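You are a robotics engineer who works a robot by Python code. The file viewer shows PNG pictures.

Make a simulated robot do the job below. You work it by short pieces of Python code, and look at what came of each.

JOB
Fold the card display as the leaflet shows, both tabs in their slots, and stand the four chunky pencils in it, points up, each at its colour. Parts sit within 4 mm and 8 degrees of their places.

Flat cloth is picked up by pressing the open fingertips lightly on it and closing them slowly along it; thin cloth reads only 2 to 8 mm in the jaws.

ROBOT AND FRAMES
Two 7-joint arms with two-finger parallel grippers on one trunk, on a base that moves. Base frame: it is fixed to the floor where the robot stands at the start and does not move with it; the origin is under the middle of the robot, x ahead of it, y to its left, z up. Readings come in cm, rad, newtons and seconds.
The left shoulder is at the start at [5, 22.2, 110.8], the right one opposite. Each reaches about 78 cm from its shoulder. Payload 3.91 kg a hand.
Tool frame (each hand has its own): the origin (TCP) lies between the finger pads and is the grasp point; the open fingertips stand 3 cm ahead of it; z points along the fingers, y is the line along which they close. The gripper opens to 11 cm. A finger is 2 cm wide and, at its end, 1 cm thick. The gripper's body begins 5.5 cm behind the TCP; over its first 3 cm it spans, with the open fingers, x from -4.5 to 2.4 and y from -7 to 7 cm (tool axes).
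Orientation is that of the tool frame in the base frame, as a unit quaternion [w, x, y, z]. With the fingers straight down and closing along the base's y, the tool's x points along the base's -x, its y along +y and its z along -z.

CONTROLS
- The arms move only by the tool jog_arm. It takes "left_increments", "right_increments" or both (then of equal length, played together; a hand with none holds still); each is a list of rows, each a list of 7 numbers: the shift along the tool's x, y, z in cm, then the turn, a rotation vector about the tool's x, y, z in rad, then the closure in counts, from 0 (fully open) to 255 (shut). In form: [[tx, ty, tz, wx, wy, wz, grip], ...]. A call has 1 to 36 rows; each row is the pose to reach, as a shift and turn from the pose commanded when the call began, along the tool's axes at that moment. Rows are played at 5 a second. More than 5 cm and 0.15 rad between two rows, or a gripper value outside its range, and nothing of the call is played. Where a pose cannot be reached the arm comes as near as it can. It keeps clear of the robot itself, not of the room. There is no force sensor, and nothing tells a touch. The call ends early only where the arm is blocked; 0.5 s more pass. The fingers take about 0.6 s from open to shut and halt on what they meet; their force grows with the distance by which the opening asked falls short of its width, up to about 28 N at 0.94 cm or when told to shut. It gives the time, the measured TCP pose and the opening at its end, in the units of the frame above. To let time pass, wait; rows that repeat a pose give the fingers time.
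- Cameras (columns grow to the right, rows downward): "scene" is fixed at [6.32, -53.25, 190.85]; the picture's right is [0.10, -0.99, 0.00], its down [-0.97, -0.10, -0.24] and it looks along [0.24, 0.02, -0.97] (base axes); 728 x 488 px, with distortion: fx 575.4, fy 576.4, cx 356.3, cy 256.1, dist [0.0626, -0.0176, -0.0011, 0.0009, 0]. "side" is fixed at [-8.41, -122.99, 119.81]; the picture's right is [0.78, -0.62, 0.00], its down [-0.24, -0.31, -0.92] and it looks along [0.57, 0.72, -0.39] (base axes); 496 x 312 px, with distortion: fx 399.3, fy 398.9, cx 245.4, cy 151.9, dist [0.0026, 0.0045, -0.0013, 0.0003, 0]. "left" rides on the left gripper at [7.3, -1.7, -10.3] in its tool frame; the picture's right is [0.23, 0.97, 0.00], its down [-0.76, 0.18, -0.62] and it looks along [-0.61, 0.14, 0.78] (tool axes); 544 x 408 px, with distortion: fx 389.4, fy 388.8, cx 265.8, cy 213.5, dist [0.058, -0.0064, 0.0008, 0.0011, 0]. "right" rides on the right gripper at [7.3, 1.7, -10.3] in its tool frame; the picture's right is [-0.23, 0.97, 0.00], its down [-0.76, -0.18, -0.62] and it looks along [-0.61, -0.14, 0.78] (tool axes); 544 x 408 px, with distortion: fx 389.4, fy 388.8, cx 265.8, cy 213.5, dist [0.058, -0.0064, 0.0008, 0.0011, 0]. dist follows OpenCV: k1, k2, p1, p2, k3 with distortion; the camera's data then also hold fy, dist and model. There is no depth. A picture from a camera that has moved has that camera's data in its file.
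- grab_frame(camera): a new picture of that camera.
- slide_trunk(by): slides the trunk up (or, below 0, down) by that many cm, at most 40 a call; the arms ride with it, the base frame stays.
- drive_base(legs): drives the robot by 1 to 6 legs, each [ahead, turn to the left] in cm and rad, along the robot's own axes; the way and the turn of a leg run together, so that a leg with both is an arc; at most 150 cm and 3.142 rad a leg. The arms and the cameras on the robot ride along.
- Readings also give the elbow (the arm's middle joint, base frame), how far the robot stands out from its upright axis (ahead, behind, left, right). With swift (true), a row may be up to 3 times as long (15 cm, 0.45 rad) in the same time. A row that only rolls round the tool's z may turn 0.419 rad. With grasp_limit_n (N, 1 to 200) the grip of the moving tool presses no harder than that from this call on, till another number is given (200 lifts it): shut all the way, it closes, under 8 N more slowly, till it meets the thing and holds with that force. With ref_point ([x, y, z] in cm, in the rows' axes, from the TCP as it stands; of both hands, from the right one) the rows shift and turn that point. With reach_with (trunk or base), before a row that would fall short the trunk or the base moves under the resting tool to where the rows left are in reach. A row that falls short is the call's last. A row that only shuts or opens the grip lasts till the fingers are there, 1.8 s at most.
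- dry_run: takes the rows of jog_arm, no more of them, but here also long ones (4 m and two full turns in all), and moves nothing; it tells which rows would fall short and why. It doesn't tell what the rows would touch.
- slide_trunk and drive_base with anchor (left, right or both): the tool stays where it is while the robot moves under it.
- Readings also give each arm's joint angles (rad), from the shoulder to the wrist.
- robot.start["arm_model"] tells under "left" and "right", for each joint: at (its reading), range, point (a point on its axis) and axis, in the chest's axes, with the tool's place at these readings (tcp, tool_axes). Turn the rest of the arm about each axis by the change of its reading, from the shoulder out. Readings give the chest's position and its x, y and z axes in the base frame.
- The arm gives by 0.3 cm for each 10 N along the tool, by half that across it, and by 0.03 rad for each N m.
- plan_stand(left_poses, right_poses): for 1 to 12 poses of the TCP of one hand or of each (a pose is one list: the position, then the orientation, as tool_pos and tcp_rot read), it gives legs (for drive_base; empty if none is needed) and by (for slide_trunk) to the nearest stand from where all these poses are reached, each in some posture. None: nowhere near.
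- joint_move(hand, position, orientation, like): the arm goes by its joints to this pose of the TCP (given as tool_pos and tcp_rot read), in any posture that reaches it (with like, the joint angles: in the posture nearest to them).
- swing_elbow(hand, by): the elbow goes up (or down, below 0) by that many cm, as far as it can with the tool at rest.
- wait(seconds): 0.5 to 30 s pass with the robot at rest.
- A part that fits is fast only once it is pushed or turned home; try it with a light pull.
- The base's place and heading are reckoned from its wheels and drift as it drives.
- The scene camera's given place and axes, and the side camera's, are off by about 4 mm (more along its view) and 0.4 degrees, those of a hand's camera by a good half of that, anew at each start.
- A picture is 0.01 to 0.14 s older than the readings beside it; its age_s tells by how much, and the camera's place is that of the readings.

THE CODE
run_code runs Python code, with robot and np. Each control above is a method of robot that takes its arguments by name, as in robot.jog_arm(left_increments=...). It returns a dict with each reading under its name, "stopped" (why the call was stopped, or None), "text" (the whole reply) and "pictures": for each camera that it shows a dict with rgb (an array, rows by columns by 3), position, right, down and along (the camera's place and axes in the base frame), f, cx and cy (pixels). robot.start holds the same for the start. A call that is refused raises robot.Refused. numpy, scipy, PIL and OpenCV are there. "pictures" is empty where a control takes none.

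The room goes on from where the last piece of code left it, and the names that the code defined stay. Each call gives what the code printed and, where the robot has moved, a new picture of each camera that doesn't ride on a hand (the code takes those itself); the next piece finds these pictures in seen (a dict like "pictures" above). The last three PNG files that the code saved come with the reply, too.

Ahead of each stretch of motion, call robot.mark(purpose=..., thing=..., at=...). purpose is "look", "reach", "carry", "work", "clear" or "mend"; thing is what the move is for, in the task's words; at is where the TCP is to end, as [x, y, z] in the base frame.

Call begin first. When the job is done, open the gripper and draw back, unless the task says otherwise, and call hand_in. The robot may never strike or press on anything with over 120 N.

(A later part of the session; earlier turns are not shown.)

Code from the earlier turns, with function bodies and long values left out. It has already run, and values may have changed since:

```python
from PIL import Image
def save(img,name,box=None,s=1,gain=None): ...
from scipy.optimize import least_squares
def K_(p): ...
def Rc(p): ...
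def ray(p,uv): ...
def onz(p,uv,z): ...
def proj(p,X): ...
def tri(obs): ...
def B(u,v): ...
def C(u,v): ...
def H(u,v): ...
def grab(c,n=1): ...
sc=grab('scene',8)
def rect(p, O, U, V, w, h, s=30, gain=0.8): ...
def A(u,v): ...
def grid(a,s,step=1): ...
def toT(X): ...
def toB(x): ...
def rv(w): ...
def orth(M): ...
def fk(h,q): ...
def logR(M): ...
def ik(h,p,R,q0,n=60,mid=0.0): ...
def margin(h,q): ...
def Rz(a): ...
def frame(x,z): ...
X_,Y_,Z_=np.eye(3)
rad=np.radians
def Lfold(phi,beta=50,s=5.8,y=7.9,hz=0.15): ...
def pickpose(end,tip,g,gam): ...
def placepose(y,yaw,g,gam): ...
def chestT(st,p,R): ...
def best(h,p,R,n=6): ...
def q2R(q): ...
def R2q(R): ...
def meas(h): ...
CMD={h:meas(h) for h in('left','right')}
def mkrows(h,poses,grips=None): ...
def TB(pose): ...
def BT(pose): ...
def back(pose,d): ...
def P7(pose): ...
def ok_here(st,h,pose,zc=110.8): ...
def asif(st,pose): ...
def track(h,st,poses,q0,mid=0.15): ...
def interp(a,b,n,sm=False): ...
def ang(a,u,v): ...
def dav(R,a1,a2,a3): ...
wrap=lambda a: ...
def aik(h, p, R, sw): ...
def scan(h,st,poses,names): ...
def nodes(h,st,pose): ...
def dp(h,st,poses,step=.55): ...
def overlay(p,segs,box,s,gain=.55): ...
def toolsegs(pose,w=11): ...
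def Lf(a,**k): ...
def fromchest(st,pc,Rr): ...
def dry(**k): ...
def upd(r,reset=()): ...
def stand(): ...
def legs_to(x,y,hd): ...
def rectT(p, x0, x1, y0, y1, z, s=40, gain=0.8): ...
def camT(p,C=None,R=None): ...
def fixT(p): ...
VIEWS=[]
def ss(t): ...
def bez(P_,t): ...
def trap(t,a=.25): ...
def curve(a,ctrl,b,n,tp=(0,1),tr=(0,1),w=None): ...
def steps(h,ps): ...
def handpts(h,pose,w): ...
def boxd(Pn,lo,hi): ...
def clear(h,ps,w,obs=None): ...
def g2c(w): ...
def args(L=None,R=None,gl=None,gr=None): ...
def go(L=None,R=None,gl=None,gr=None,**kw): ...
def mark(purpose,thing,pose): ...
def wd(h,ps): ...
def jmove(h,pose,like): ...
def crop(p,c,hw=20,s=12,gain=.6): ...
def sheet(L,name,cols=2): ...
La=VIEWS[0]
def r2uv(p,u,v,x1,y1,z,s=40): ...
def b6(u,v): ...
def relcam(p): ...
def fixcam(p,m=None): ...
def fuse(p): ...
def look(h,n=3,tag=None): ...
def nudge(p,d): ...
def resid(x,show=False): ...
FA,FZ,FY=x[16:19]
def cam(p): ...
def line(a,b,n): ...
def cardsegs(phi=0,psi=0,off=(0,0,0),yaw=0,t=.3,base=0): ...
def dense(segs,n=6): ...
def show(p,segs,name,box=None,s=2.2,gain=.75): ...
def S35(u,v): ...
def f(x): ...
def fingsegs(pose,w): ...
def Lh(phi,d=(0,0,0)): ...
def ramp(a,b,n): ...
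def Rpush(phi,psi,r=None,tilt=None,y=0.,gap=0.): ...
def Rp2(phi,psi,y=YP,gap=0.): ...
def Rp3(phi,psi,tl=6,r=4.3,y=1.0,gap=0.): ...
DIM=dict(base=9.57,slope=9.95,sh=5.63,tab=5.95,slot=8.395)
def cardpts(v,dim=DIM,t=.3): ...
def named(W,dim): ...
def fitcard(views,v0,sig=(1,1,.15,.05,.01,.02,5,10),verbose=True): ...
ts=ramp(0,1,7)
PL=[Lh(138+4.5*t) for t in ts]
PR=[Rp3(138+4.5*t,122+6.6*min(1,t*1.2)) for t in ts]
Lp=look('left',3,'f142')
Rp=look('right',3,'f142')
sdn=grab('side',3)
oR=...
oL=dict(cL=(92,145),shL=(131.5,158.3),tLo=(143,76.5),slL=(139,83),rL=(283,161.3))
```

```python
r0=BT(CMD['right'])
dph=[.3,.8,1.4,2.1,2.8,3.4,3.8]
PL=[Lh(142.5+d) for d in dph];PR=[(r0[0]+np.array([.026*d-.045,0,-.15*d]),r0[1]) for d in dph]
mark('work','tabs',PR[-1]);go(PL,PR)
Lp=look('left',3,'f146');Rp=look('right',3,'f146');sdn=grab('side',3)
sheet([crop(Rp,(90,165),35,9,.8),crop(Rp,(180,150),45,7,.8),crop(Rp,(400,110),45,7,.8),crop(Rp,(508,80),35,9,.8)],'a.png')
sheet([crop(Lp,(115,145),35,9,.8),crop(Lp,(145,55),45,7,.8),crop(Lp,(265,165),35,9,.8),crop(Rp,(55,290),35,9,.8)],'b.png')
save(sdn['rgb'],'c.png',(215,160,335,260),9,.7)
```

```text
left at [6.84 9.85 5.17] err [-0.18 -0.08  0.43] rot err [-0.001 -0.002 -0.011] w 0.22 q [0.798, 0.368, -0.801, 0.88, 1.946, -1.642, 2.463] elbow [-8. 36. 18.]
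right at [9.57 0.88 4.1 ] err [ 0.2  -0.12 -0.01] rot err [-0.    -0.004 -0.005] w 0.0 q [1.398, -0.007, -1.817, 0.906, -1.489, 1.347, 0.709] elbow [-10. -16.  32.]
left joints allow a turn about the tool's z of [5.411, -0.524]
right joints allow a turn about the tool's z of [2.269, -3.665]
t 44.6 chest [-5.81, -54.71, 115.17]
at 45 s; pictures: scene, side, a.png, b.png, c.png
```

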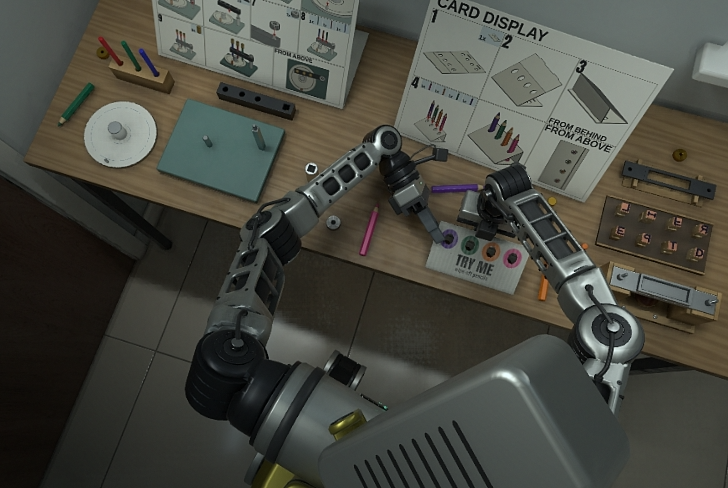

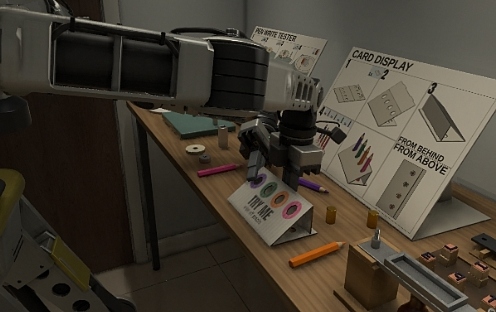

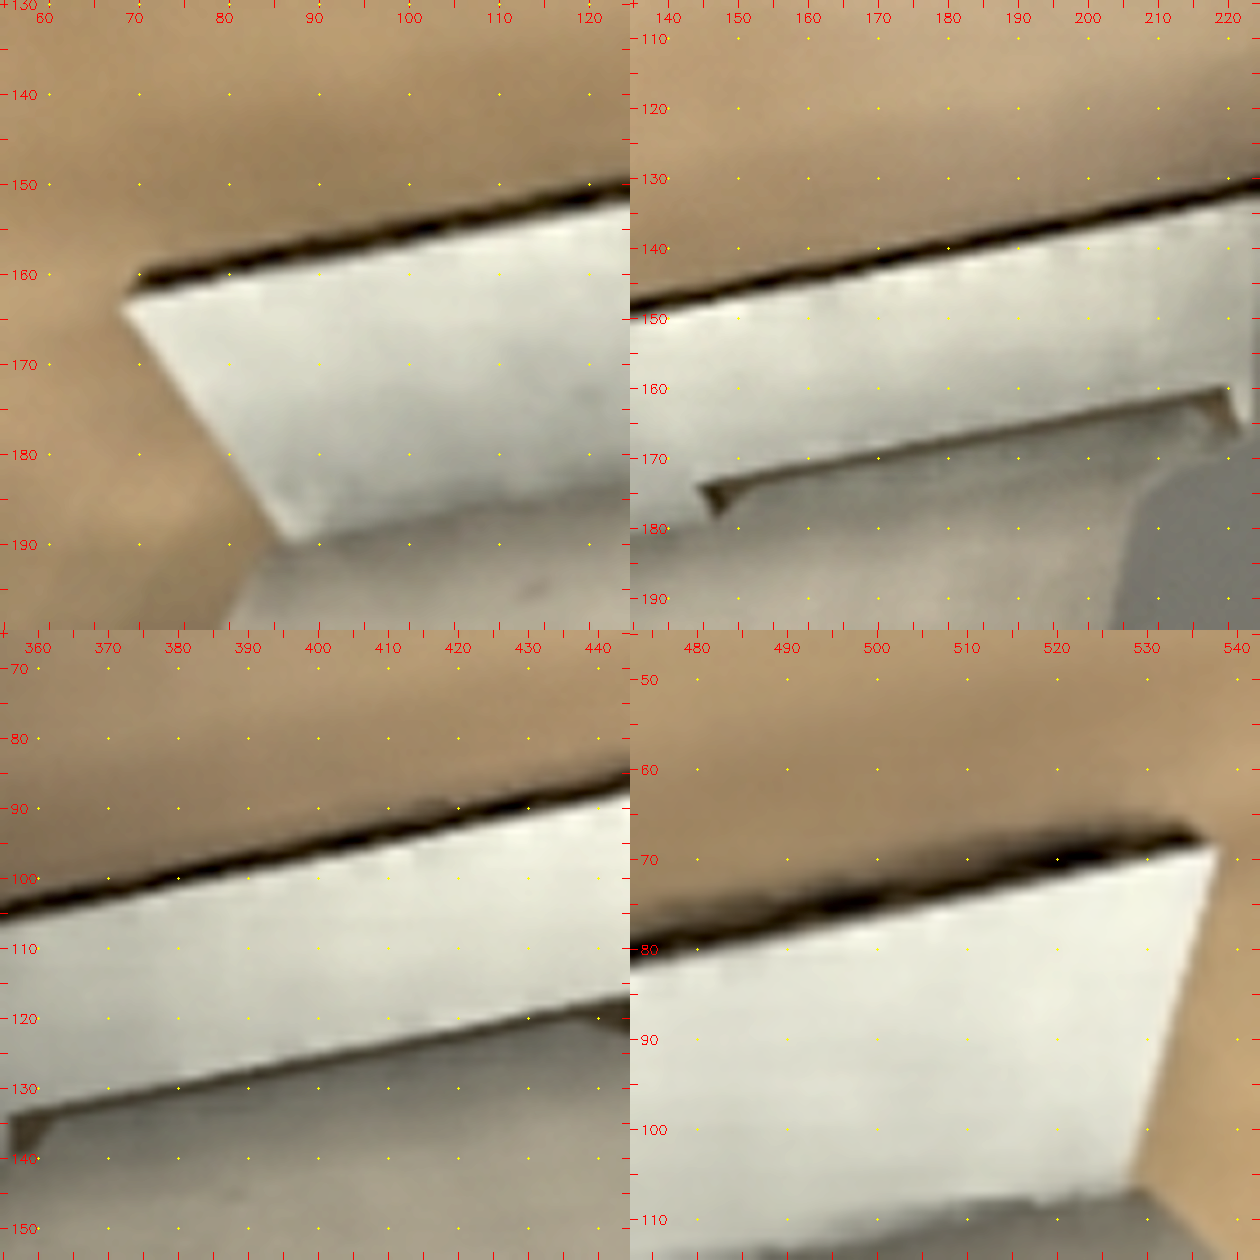

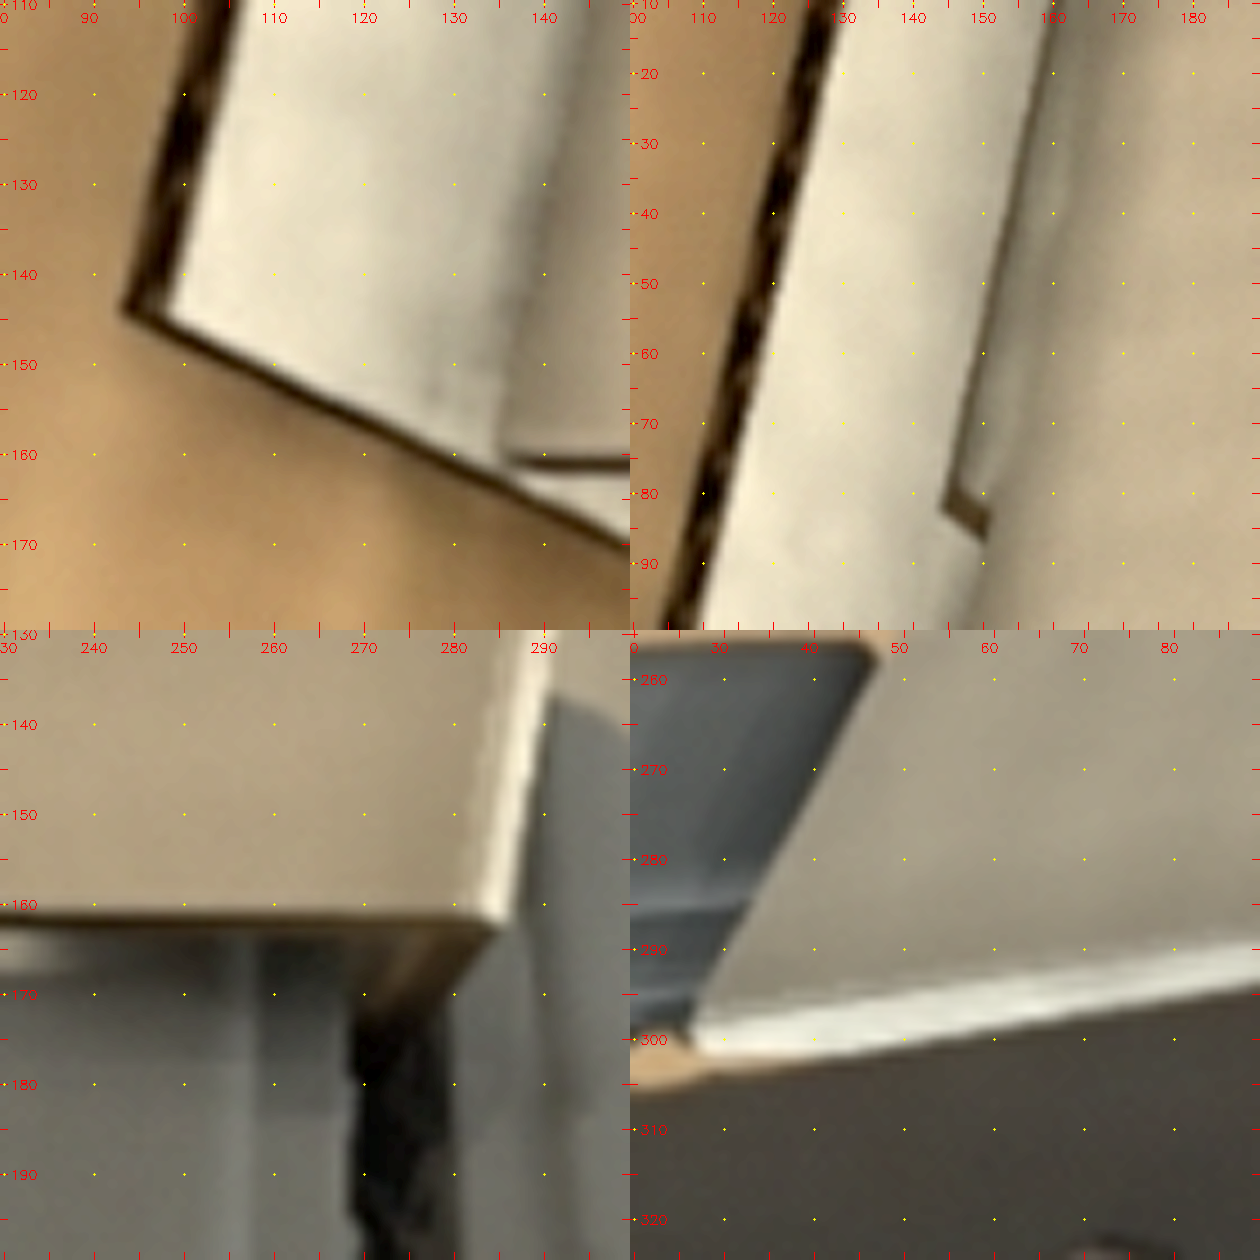

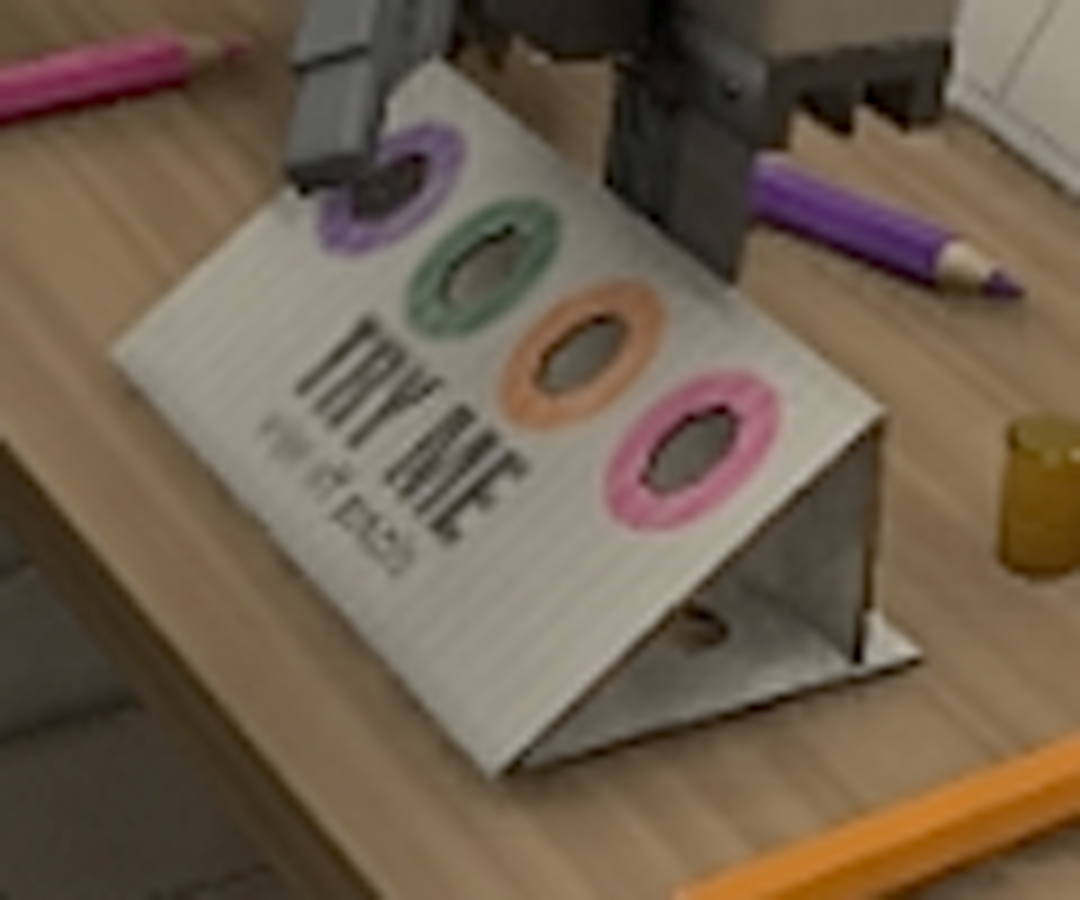

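```python
DIM.update(sh=5.57,tab=5.88)
oR=dict(cL=(68.2,163.3),cR=(538,68.3),shL=(84.2,191.3),shR=(529.7,106.5),slL=(144,173.8),slLi=(219.8,159.6),slRi=(355.8,133.8),rL=(26.3,300.5))
oL=dict(cL=(98.5,144.3),shL=(135.3,160.2),slL=(144,82.3),rL=(283.3,161.3))
def sdp(u,v): return (215+(u+.5)/9-.5,160+(v+.5)/9-.5)
oS=dict(fL=sdp(110,354),fR=sdp(494,778),rR=sdp(886,412),cR=sdp(922,654),rL=sdp(440,58))
v,Nn=fitcard([(Rp,oR,[]),(Lp,oL,[(('cL','cR'),(129.5,10)),(('rL','rR'),(288.3,130)),(('slL','slR'),(159.8,10))]),(sdn,oS,[])],np.array([-.3,0,0.1,0,0,0,144,126.]),sig=(1,1,.3,.05,.02,.04,5,10))
Wc=cardpts(v);Rw=Rz(v[3])@rv(X_*v[4])@rv(Y_*v[5]);print('in base axes',Rw.T@(Nn['tLo']-Nn['slL']),Rw.T@(Nn['tRo']-Nn['slR']),'shoulder',Rw.T@(Nn['shL']-Nn['slL']),Nn['cL'],Nn['cR'],Nn['fL'],Nn['fR'])
save(Rp['rgb'],'a.png',None,2.2,.8);save(Lp['rgb'],'b.png',None,2.2,.8)
```

```text
{'cL': [-0.4, -0.0], 'cR': [-0.3, -0.4], 'shL': [0.5, -0.1], 'shR': [0.2, 0.4], 'slL': [0.3, 0.1], 'slLi': [-0.3, 0.2], 'slRi': [0.1, -0.1], 'rL': [0.0, -0.0]} [] [-0.072  0.026 -0.001  0.001  0.001  0.001]
{'cL': [-0.0, 0.1], 'shL': [-0.5, -0.2], 'slL': [-0.3, 0.1], 'rL': [0.2, -0.2]} [-0.6 -0.1  0.2] [ 0.067 -0.032 -0.008  0.    -0.001 -0.   ]
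{'fL': [0.1, 0.0], 'fR': [-0.1, -0.1], 'rR': [0.1, -0.0], 'cR': [-0.1, -0.1], 'rL': [-0.1, 0.2]} [] [ 0.056  0.084 -0.047 -0.     0.    -0.   ]
v [ -0.171   0.03    0.294  -0.014  -0.011   0.02  143.962 126.281] sd [0.081 0.083 0.09  0.003 0.003 0.008 0.182 0.406] ddim [ 0.01  0.01 -0.04  0.   -0.01]
tab outer edge minus slot far edge [-0.215 -0.249 -0.166] [-0.208  0.251 -0.172] ridge [8.27 8.98 6.13] [ 8.03 -9.02  6.33]
in base axes [-0.208 -0.25  -0.173] [-0.208  0.25  -0.173] shoulder [-0.206  2.82   0.172] [9.529 8.899 0.3  ] [ 9.286 -9.098  0.497] [-0.176  9.032  0.44 ] [-0.419 -8.966  0.637]
at 45 s; pictures: a.png, b.png
```

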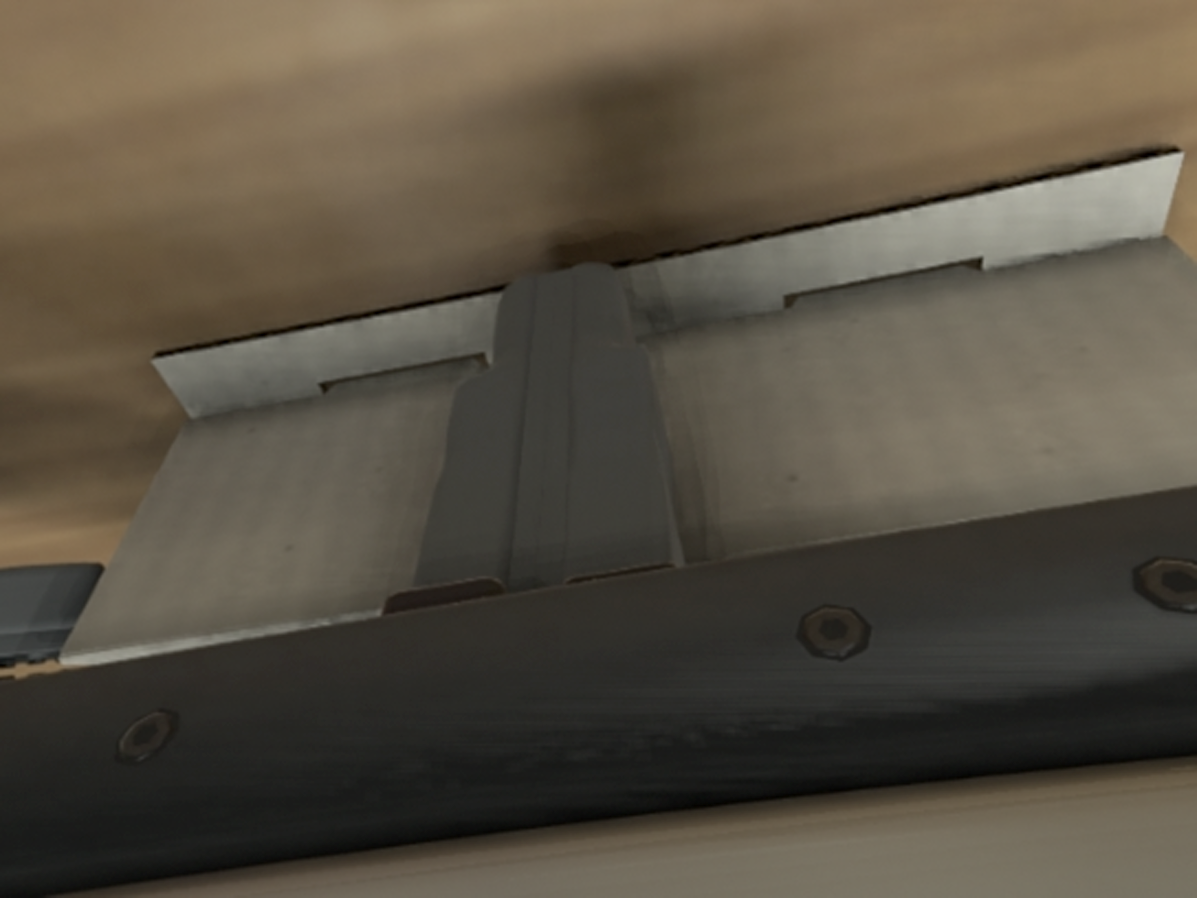

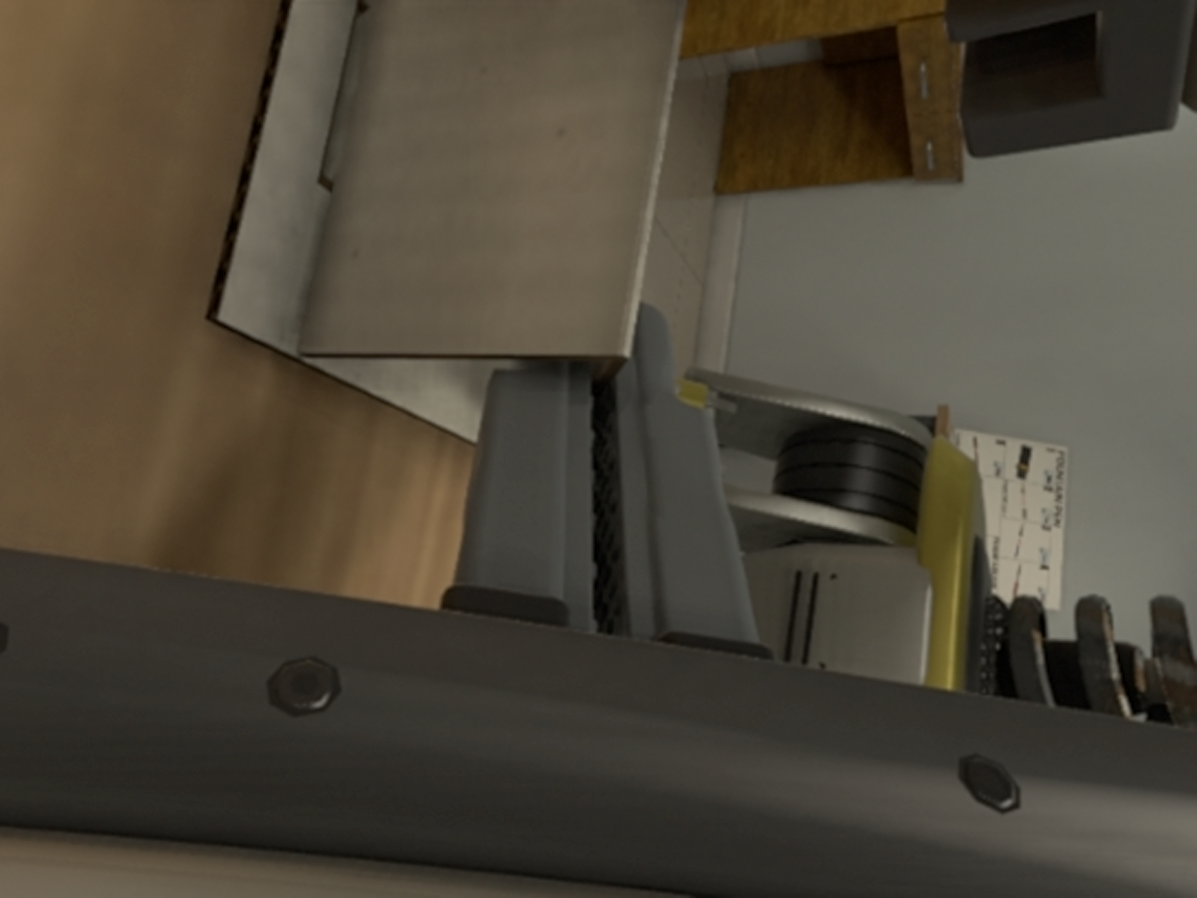

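```python
r0=BT(CMD['right']);Rv=frame([np.cos(-.014),np.sin(-.014),0],-Z_)
def ridge(z,x=8.15,y=-.1): return np.array([x,y,z+FZ]),Rv
PR=curve(r0,[r0[0]+[1.6,0,.3],(10.6,0,10.6)],ridge(7.1),12);gr=[g2c(8*ss((i-1)/9)) for i in range(12)]
for p in PR: print((p[0]+p[1]@[-FA,0,FZ]).round(2),end=' ')
print('hand-hand',min(np.linalg.norm(handpts('left',BT(CMD['left']),.3)[:,None]-handpts('right',q,8)[None],axis=2).min() for q in PR))
```

```text
[8.21 1.   1.36] [8.46 0.99 1.48] [8.8  0.93 1.9 ] [9.07 0.81 2.64] [9.2  0.66 3.56] [9.17 0.49 4.55] [9.   0.32 5.51] [8.67 0.16 6.34] [8.19 0.03 6.91] [ 7.68 -0.05  7.14] [ 7.32 -0.08  7.13] [ 7.19 -0.09  7.1 ] hand-hand 2.0078781872620115
at 45 s; pictures: none, as the robot has not moved
```

```python
PR=curve(r0,[r0[0]+[1.7,0,.3],(11.0,0,11.2)],ridge(7.1,y=-.3),12);gr=[g2c(8*ss((i-1)/9)) for i in range(12)]
mark('reach','tabs',PR[-1]);go([BT(CMD['left'])]*12,PR,None,gr)
Lp=look('left',3,'over');Rp=look('right',3,'over');sdn=grab('side',3)
save(Rp['rgb'],'a.png',None,2.2,.8)
sheet([crop(Lp,(115,145),35,9,.8),crop(Lp,(145,55),45,7,.8),crop(Lp,(265,165),35,9,.8),crop(sdn,(300,225),15,21,.8)],'b.png')
```

```text
left at [7.03 9.99 5.07] err [0.   0.06 0.33] rot err [-0.005 -0.008 -0.003] w 0.23 q [0.796, 0.37, -0.799, 0.881, 1.944, -1.635, 2.464] elbow [-7. 37. 18.]
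right at [ 8.21 -0.36 10.09] err [ 0.06 -0.06  0.1 ] rot err [0.002 0.004 0.005] w 7.97 q [1.534, 0.157, -1.798, 1.246, -1.525, 1.339, 0.888] elbow [-11. -21.  36.]
left joints allow a turn about the tool's z of [5.411, -0.524]
right joints allow a turn about the tool's z of [2.094, -3.84]
t 47.4 chest [-5.81, -54.72, 115.16]
at 47 s; pictures: scene, side, a.png, b.png
```

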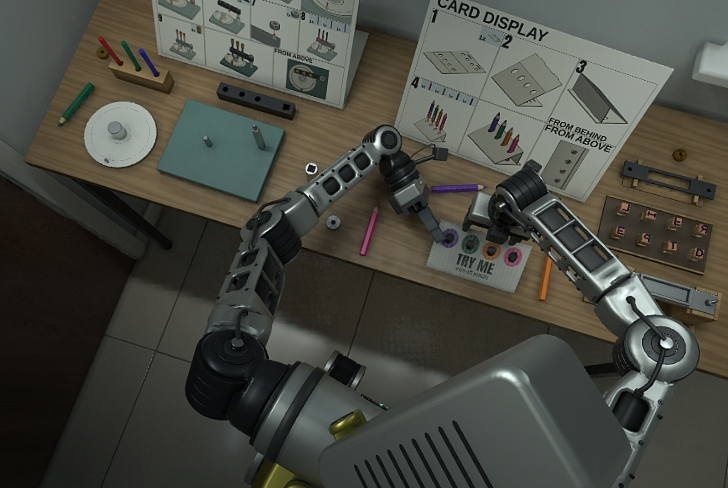

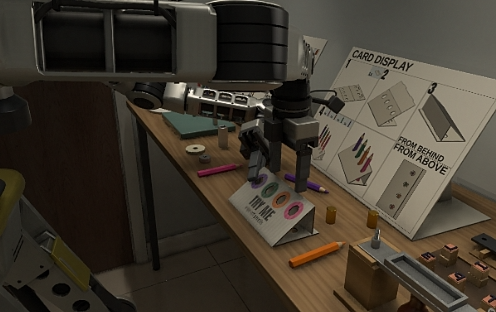

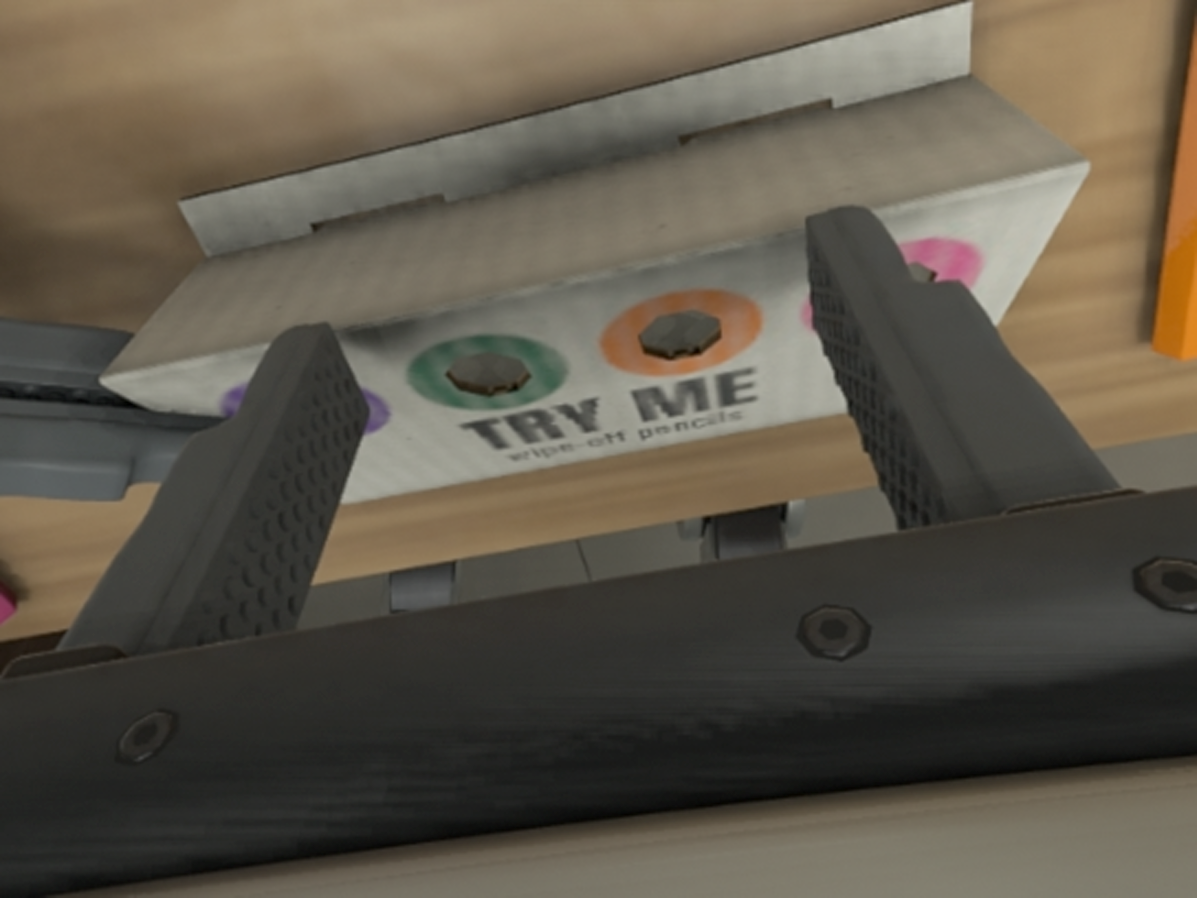

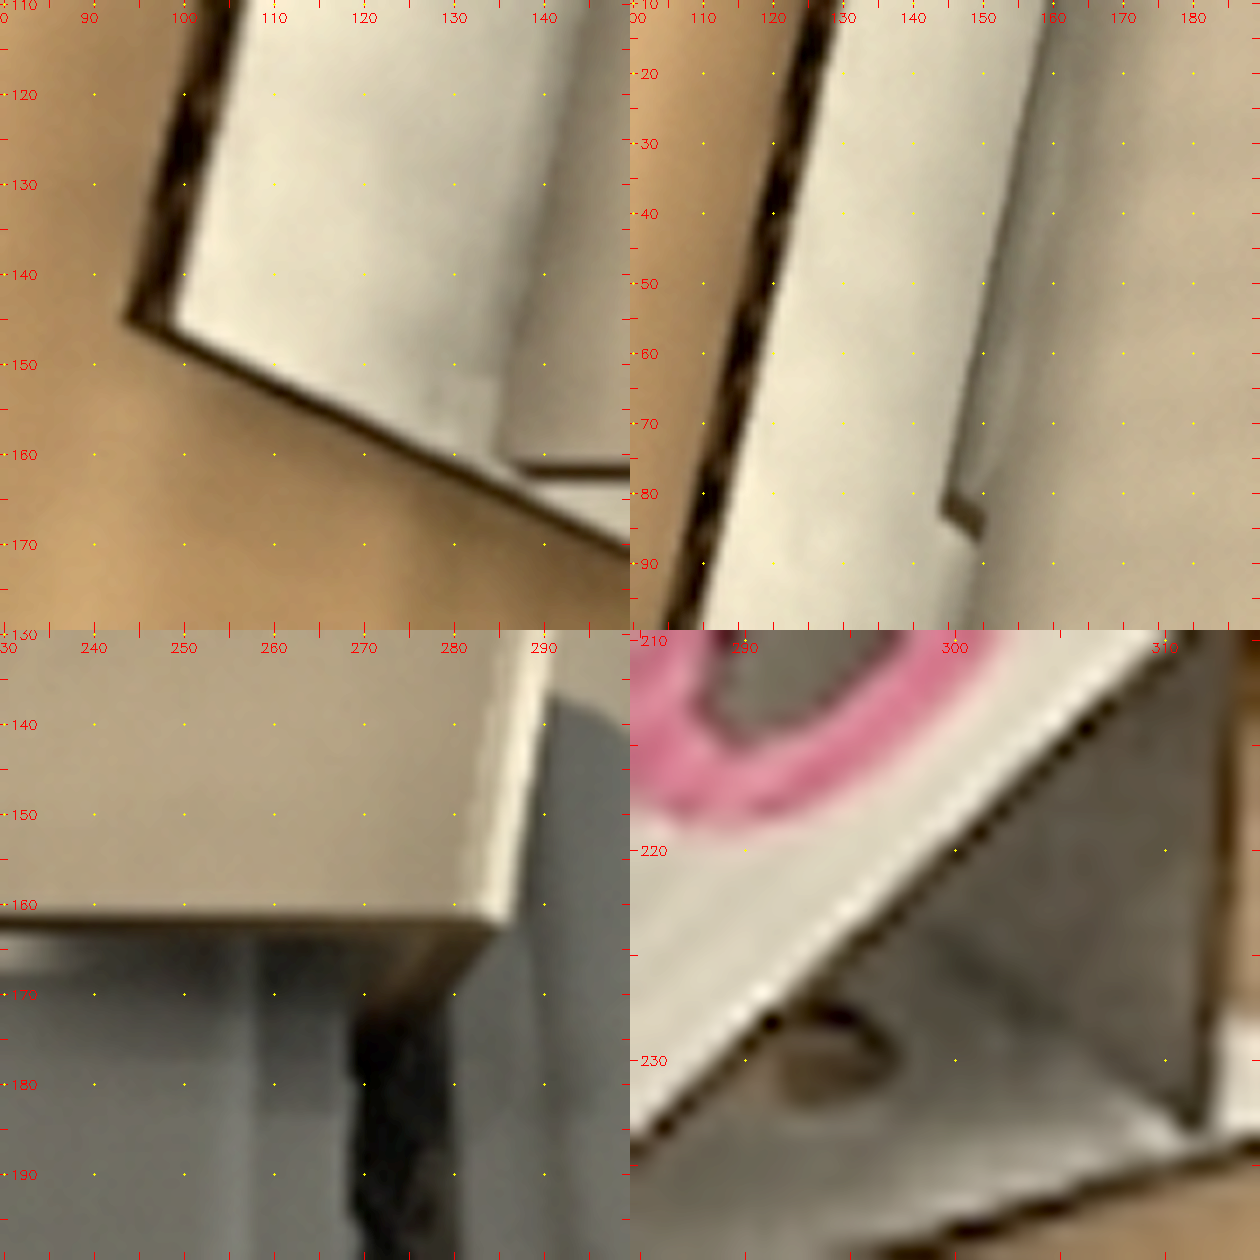

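```python
zs=[6.8,6.45,6.15,5.9,5.7,5.55,5.5]
PR=[ridge(z,y=-.3) for z in zs];PL=[Lh(f_) for f_ in (146.3,146.2,146,145.7,145.3,145,144.8)]
mark('work','tabs',PR[-1]);go(PL,PR)
Lp=look('left',3,'press');Rp=look('right',3,'press');sdn=grab('side',3)
save(Rp['rgb'],'a.png',None,2.2,.8)
sheet([crop(Lp,(115,145),35,9,.8),crop(Lp,(145,55),45,7,.8),crop(Lp,(265,165),35,9,.8),crop(sdn,(300,225),15,21,.8)],'b.png')
sheet([crop(Rp,(90,120),35,9,.8),crop(Rp,(170,110),45,7,.8),crop(Rp,(355,65),45,7,.8),crop(Rp,(460,40),35,9,.8)],'c.png')
```

```text
left at [ 6.93 10.07  4.95] err [0.03 0.14 0.03] rot err [0.002 0.006 0.007] w 0.21 q [0.784, 0.382, -0.798, 0.911, 1.939, -1.614, 2.471] elbow [-8. 37. 18.]
right at [ 8.09 -0.38  9.07] err [-0.06 -0.08  0.68] rot err [0.    0.    0.003] w 7.97 q [1.515, 0.15, -1.808, 1.237, -1.543, 1.321, 0.892] elbow [-11. -20.  35.]
left joints allow a turn about the tool's z of [5.411, -0.524]
right joints allow a turn about the tool's z of [2.094, -3.84]
t 49.0 chest [-5.83, -54.72, 115.17]
at 49 s; pictures: scene, side, a.png, b.png, c.png
```

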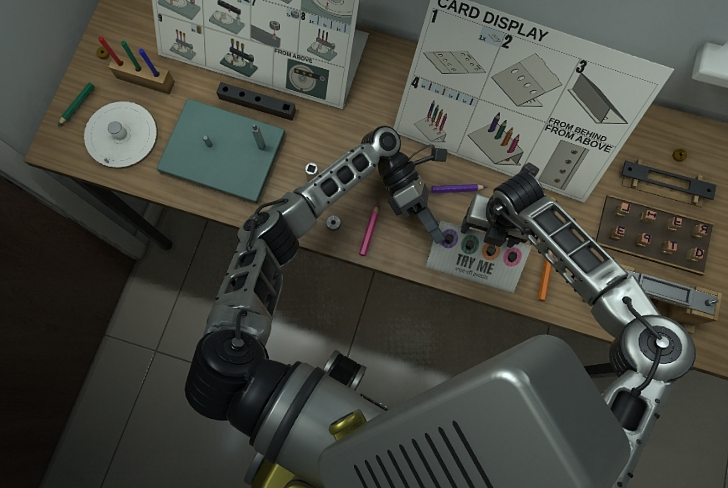

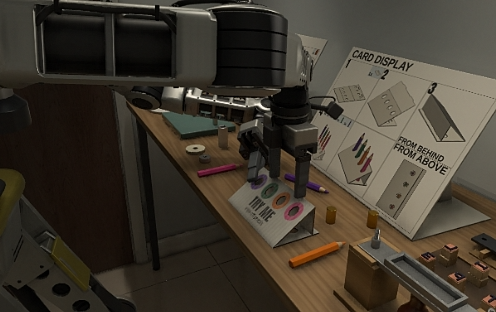

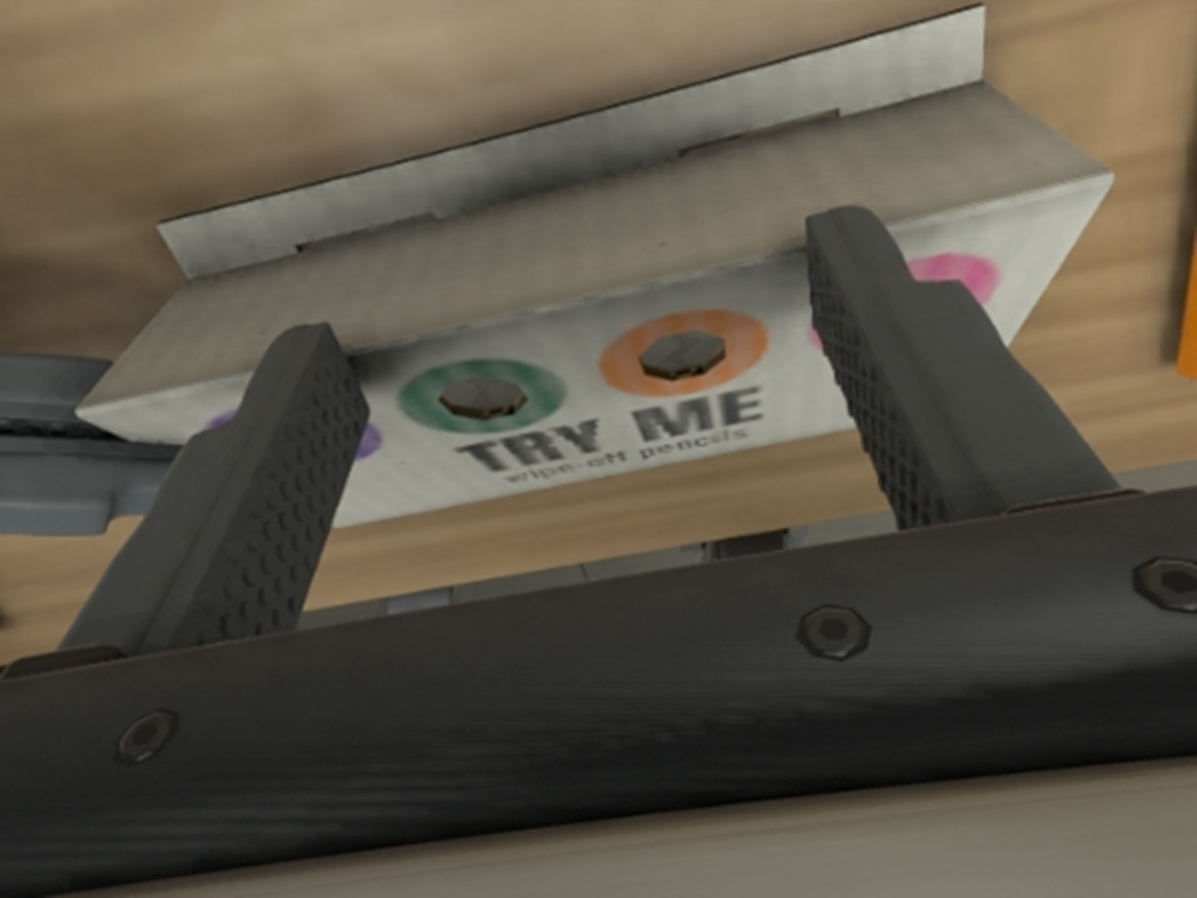

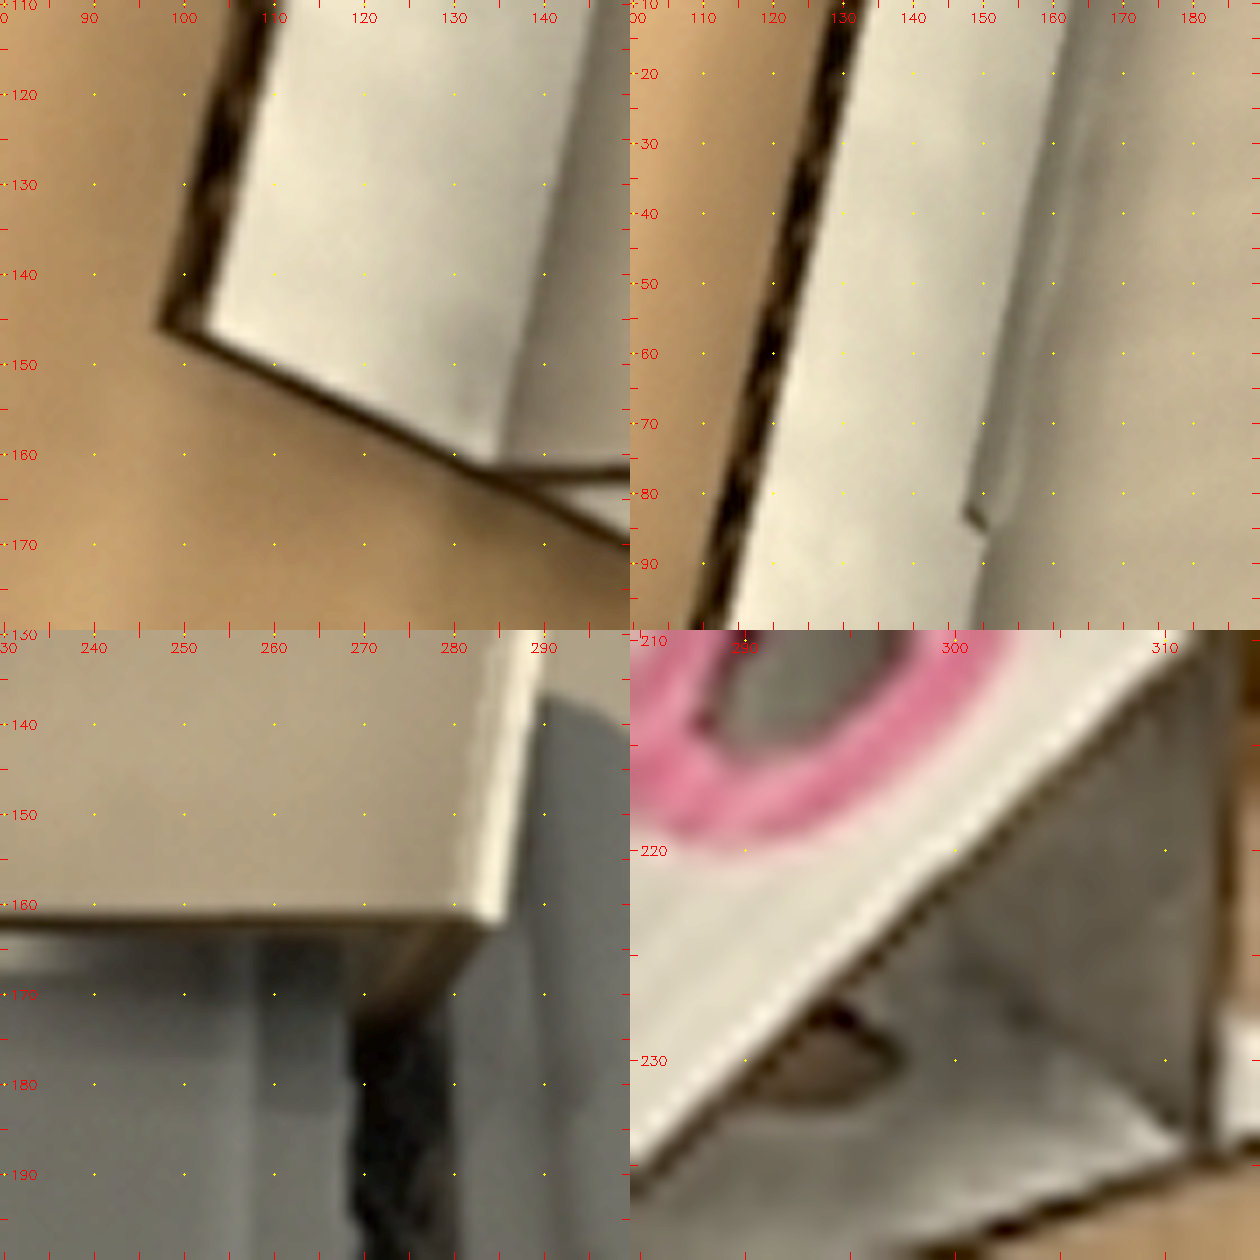

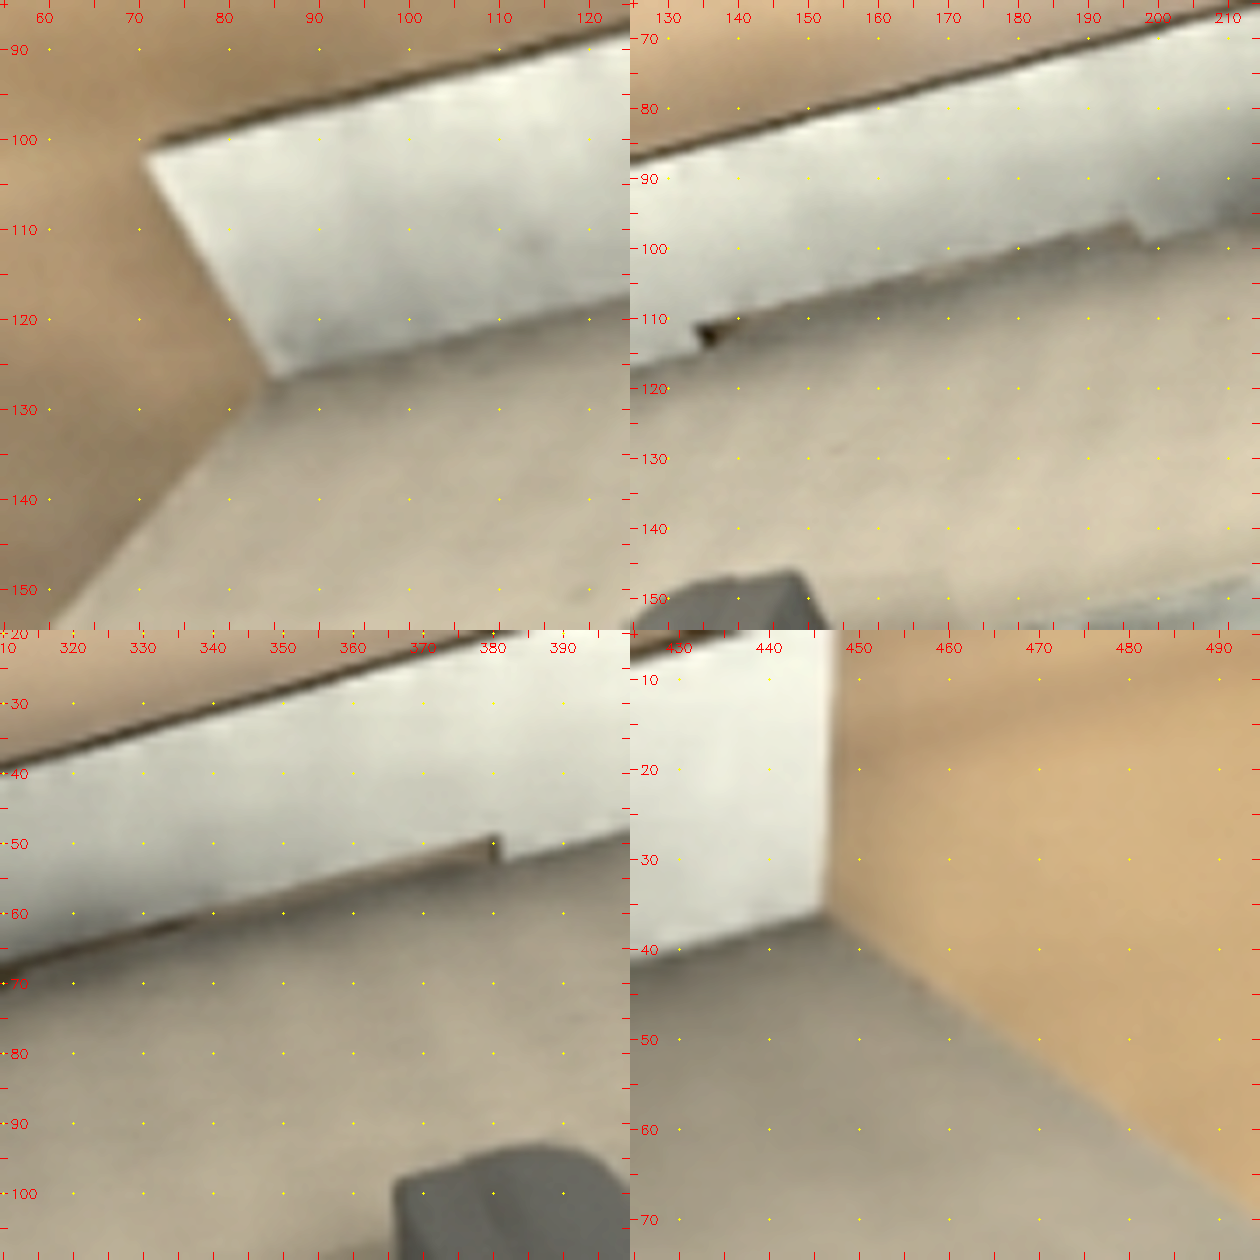

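```python
Rhov=[p for p in VIEWS if p['tag']=='hover'][0]
def fitpen(p,e0,t0,name=None,col=None):
    # centre line of a lying pencil from its colour mask in a top view
    q=cam(p);e0=np.array(e0,float);t0=np.array(t0,float);u=t0-e0;u[2]=0;u/=np.linalg.norm(u);w=np.cross(Z_,u)
    return rect(q,np.r_[e0[:2],.68]-2*u+2.5*w,u,-w,16,5,70,.7)
def tick(a,s=70):
    a=a.copy();a[a.shape[0]//2,::6]=(0,255,255)
    for i in range(0,a.shape[1],s): a[:12,i]=(255,0,0);a[a.shape[0]//2-5:a.shape[0]//2+5,i]=(0,255,255)
    return a
PEN={'pink':(np.array([-1.6,21.9,.7]),np.array([9.8,21.9,.7])),'orange':(np.array([.3,-14.4,.7]),np.array([11.8,-13.75,.7])),'purple':(np.array([16,12.3,.7]),np.array([20.1,1.5,.7]))}
Image.fromarray(np.vstack([tick(fitpen(p,*PEN[k])) for k,p in(('pink',Rhov),('pink',La),('orange',Rhov),('orange',La))])).save('a.png')
Image.fromarray(np.vstack([tick(fitpen(p,*PEN[k])) for k,p in(('pink',sc),('orange',sc),('purple',La),('purple',sc))])).save('b.png')
st=stand();print(st)
def pickpose(end,tip,g=7.8,gam=15,tipz=.15):
    u=np.array(tip,float)-end;u[2]=0;u/=np.linalg.norm(u);c=np.array(end,float)+u*g;c[2]=.7
    z=-np.cos(rad(gam))*Z_-np.sin(rad(gam))*u;z0=FZ-(.7-tipz-FA*abs(np.sin(rad(gam))))/np.cos(rad(gam))
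    return c-z0*z,frame(u,z)
def placepose(y,yaw,gam=15,g=7.8,z0=2.55,dz=0):
    a=np.array([np.cos(rad(yaw)),np.sin(rad(yaw)),0]);z=np.cos(rad(gam))*a-np.sin(rad(gam))*Z_
    return np.array([5.8,y,g+dz])-z0*z,frame(Z_,z)
scan('left',st,[BT(CMD['left']),pickpose(*PEN['pink'])]+[placepose(-6.3,a) for a in(0,-20,-35,-50)]+[pickpose(*PEN['purple'],gam=0),placepose(6.3,-20)],['now','pink',0,-20,-35,-50,'purple','pl'])
scan('right',st,[pickpose(*PEN['orange'],gam=g) for g in(0,10)]+[placepose(-2.1,a,10) for a in(0,15)],['or0','or10',0,15])
```

```text
(np.float64(-39.97), np.float64(10.9), np.float64(-11.99), np.float64(115.17))
   now j6+ ...001233455666420....  j6- ...00123345421...0....  wrist [ 53.  25. -25.] D 54
  pink j6+ ........013456531.....  j6- ........013456531.....  wrist [ 48.  22. -16.] D 46
     0 j6+ ..01122221....00......  j6- ..01122222211100......  wrist [ 28. -12. -24.] D 47
   -20 j6+ .01234443210.....0....  j6- .01234455554433210....  wrist [ 28.  -4. -24.] D 42
   -35 j6+ .0223333222100........  j6- 0.134566677654310.....  wrist [ 29.   1. -24.] D 40
   -50 j6+ 010....0112222110.....  j6- 0120.247777764320.....  wrist [ 32.   6. -24.] D 40
purple j6+ 00...0223333333320....  j6- 001112223333333320....  wrist [ 59.   6. -15.] D 58
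    pl j6+ 12344444432210........  j6- .1344444444443210.....  wrist [ 25.   8. -24.] D 34
   or0 j6+ 00...0123445675320....  j6- 010...012233444320....  wrist [ 52. -14. -15.] D 50
  or10 j6+ 00...0112234565420....  j6- 000...001122222210....  wrist [ 56. -13. -15.] D 54
     0 j6+ .23455555443210.......  j6- 01345555555553210.....  wrist [ 27.  -8. -26.] D 37
    15 j6+ 011..023444444210.....  j6- 01300355555554210.....  wrist [ 29. -13. -26.] D 36
at 49 s; pictures: a.png, b.png
```

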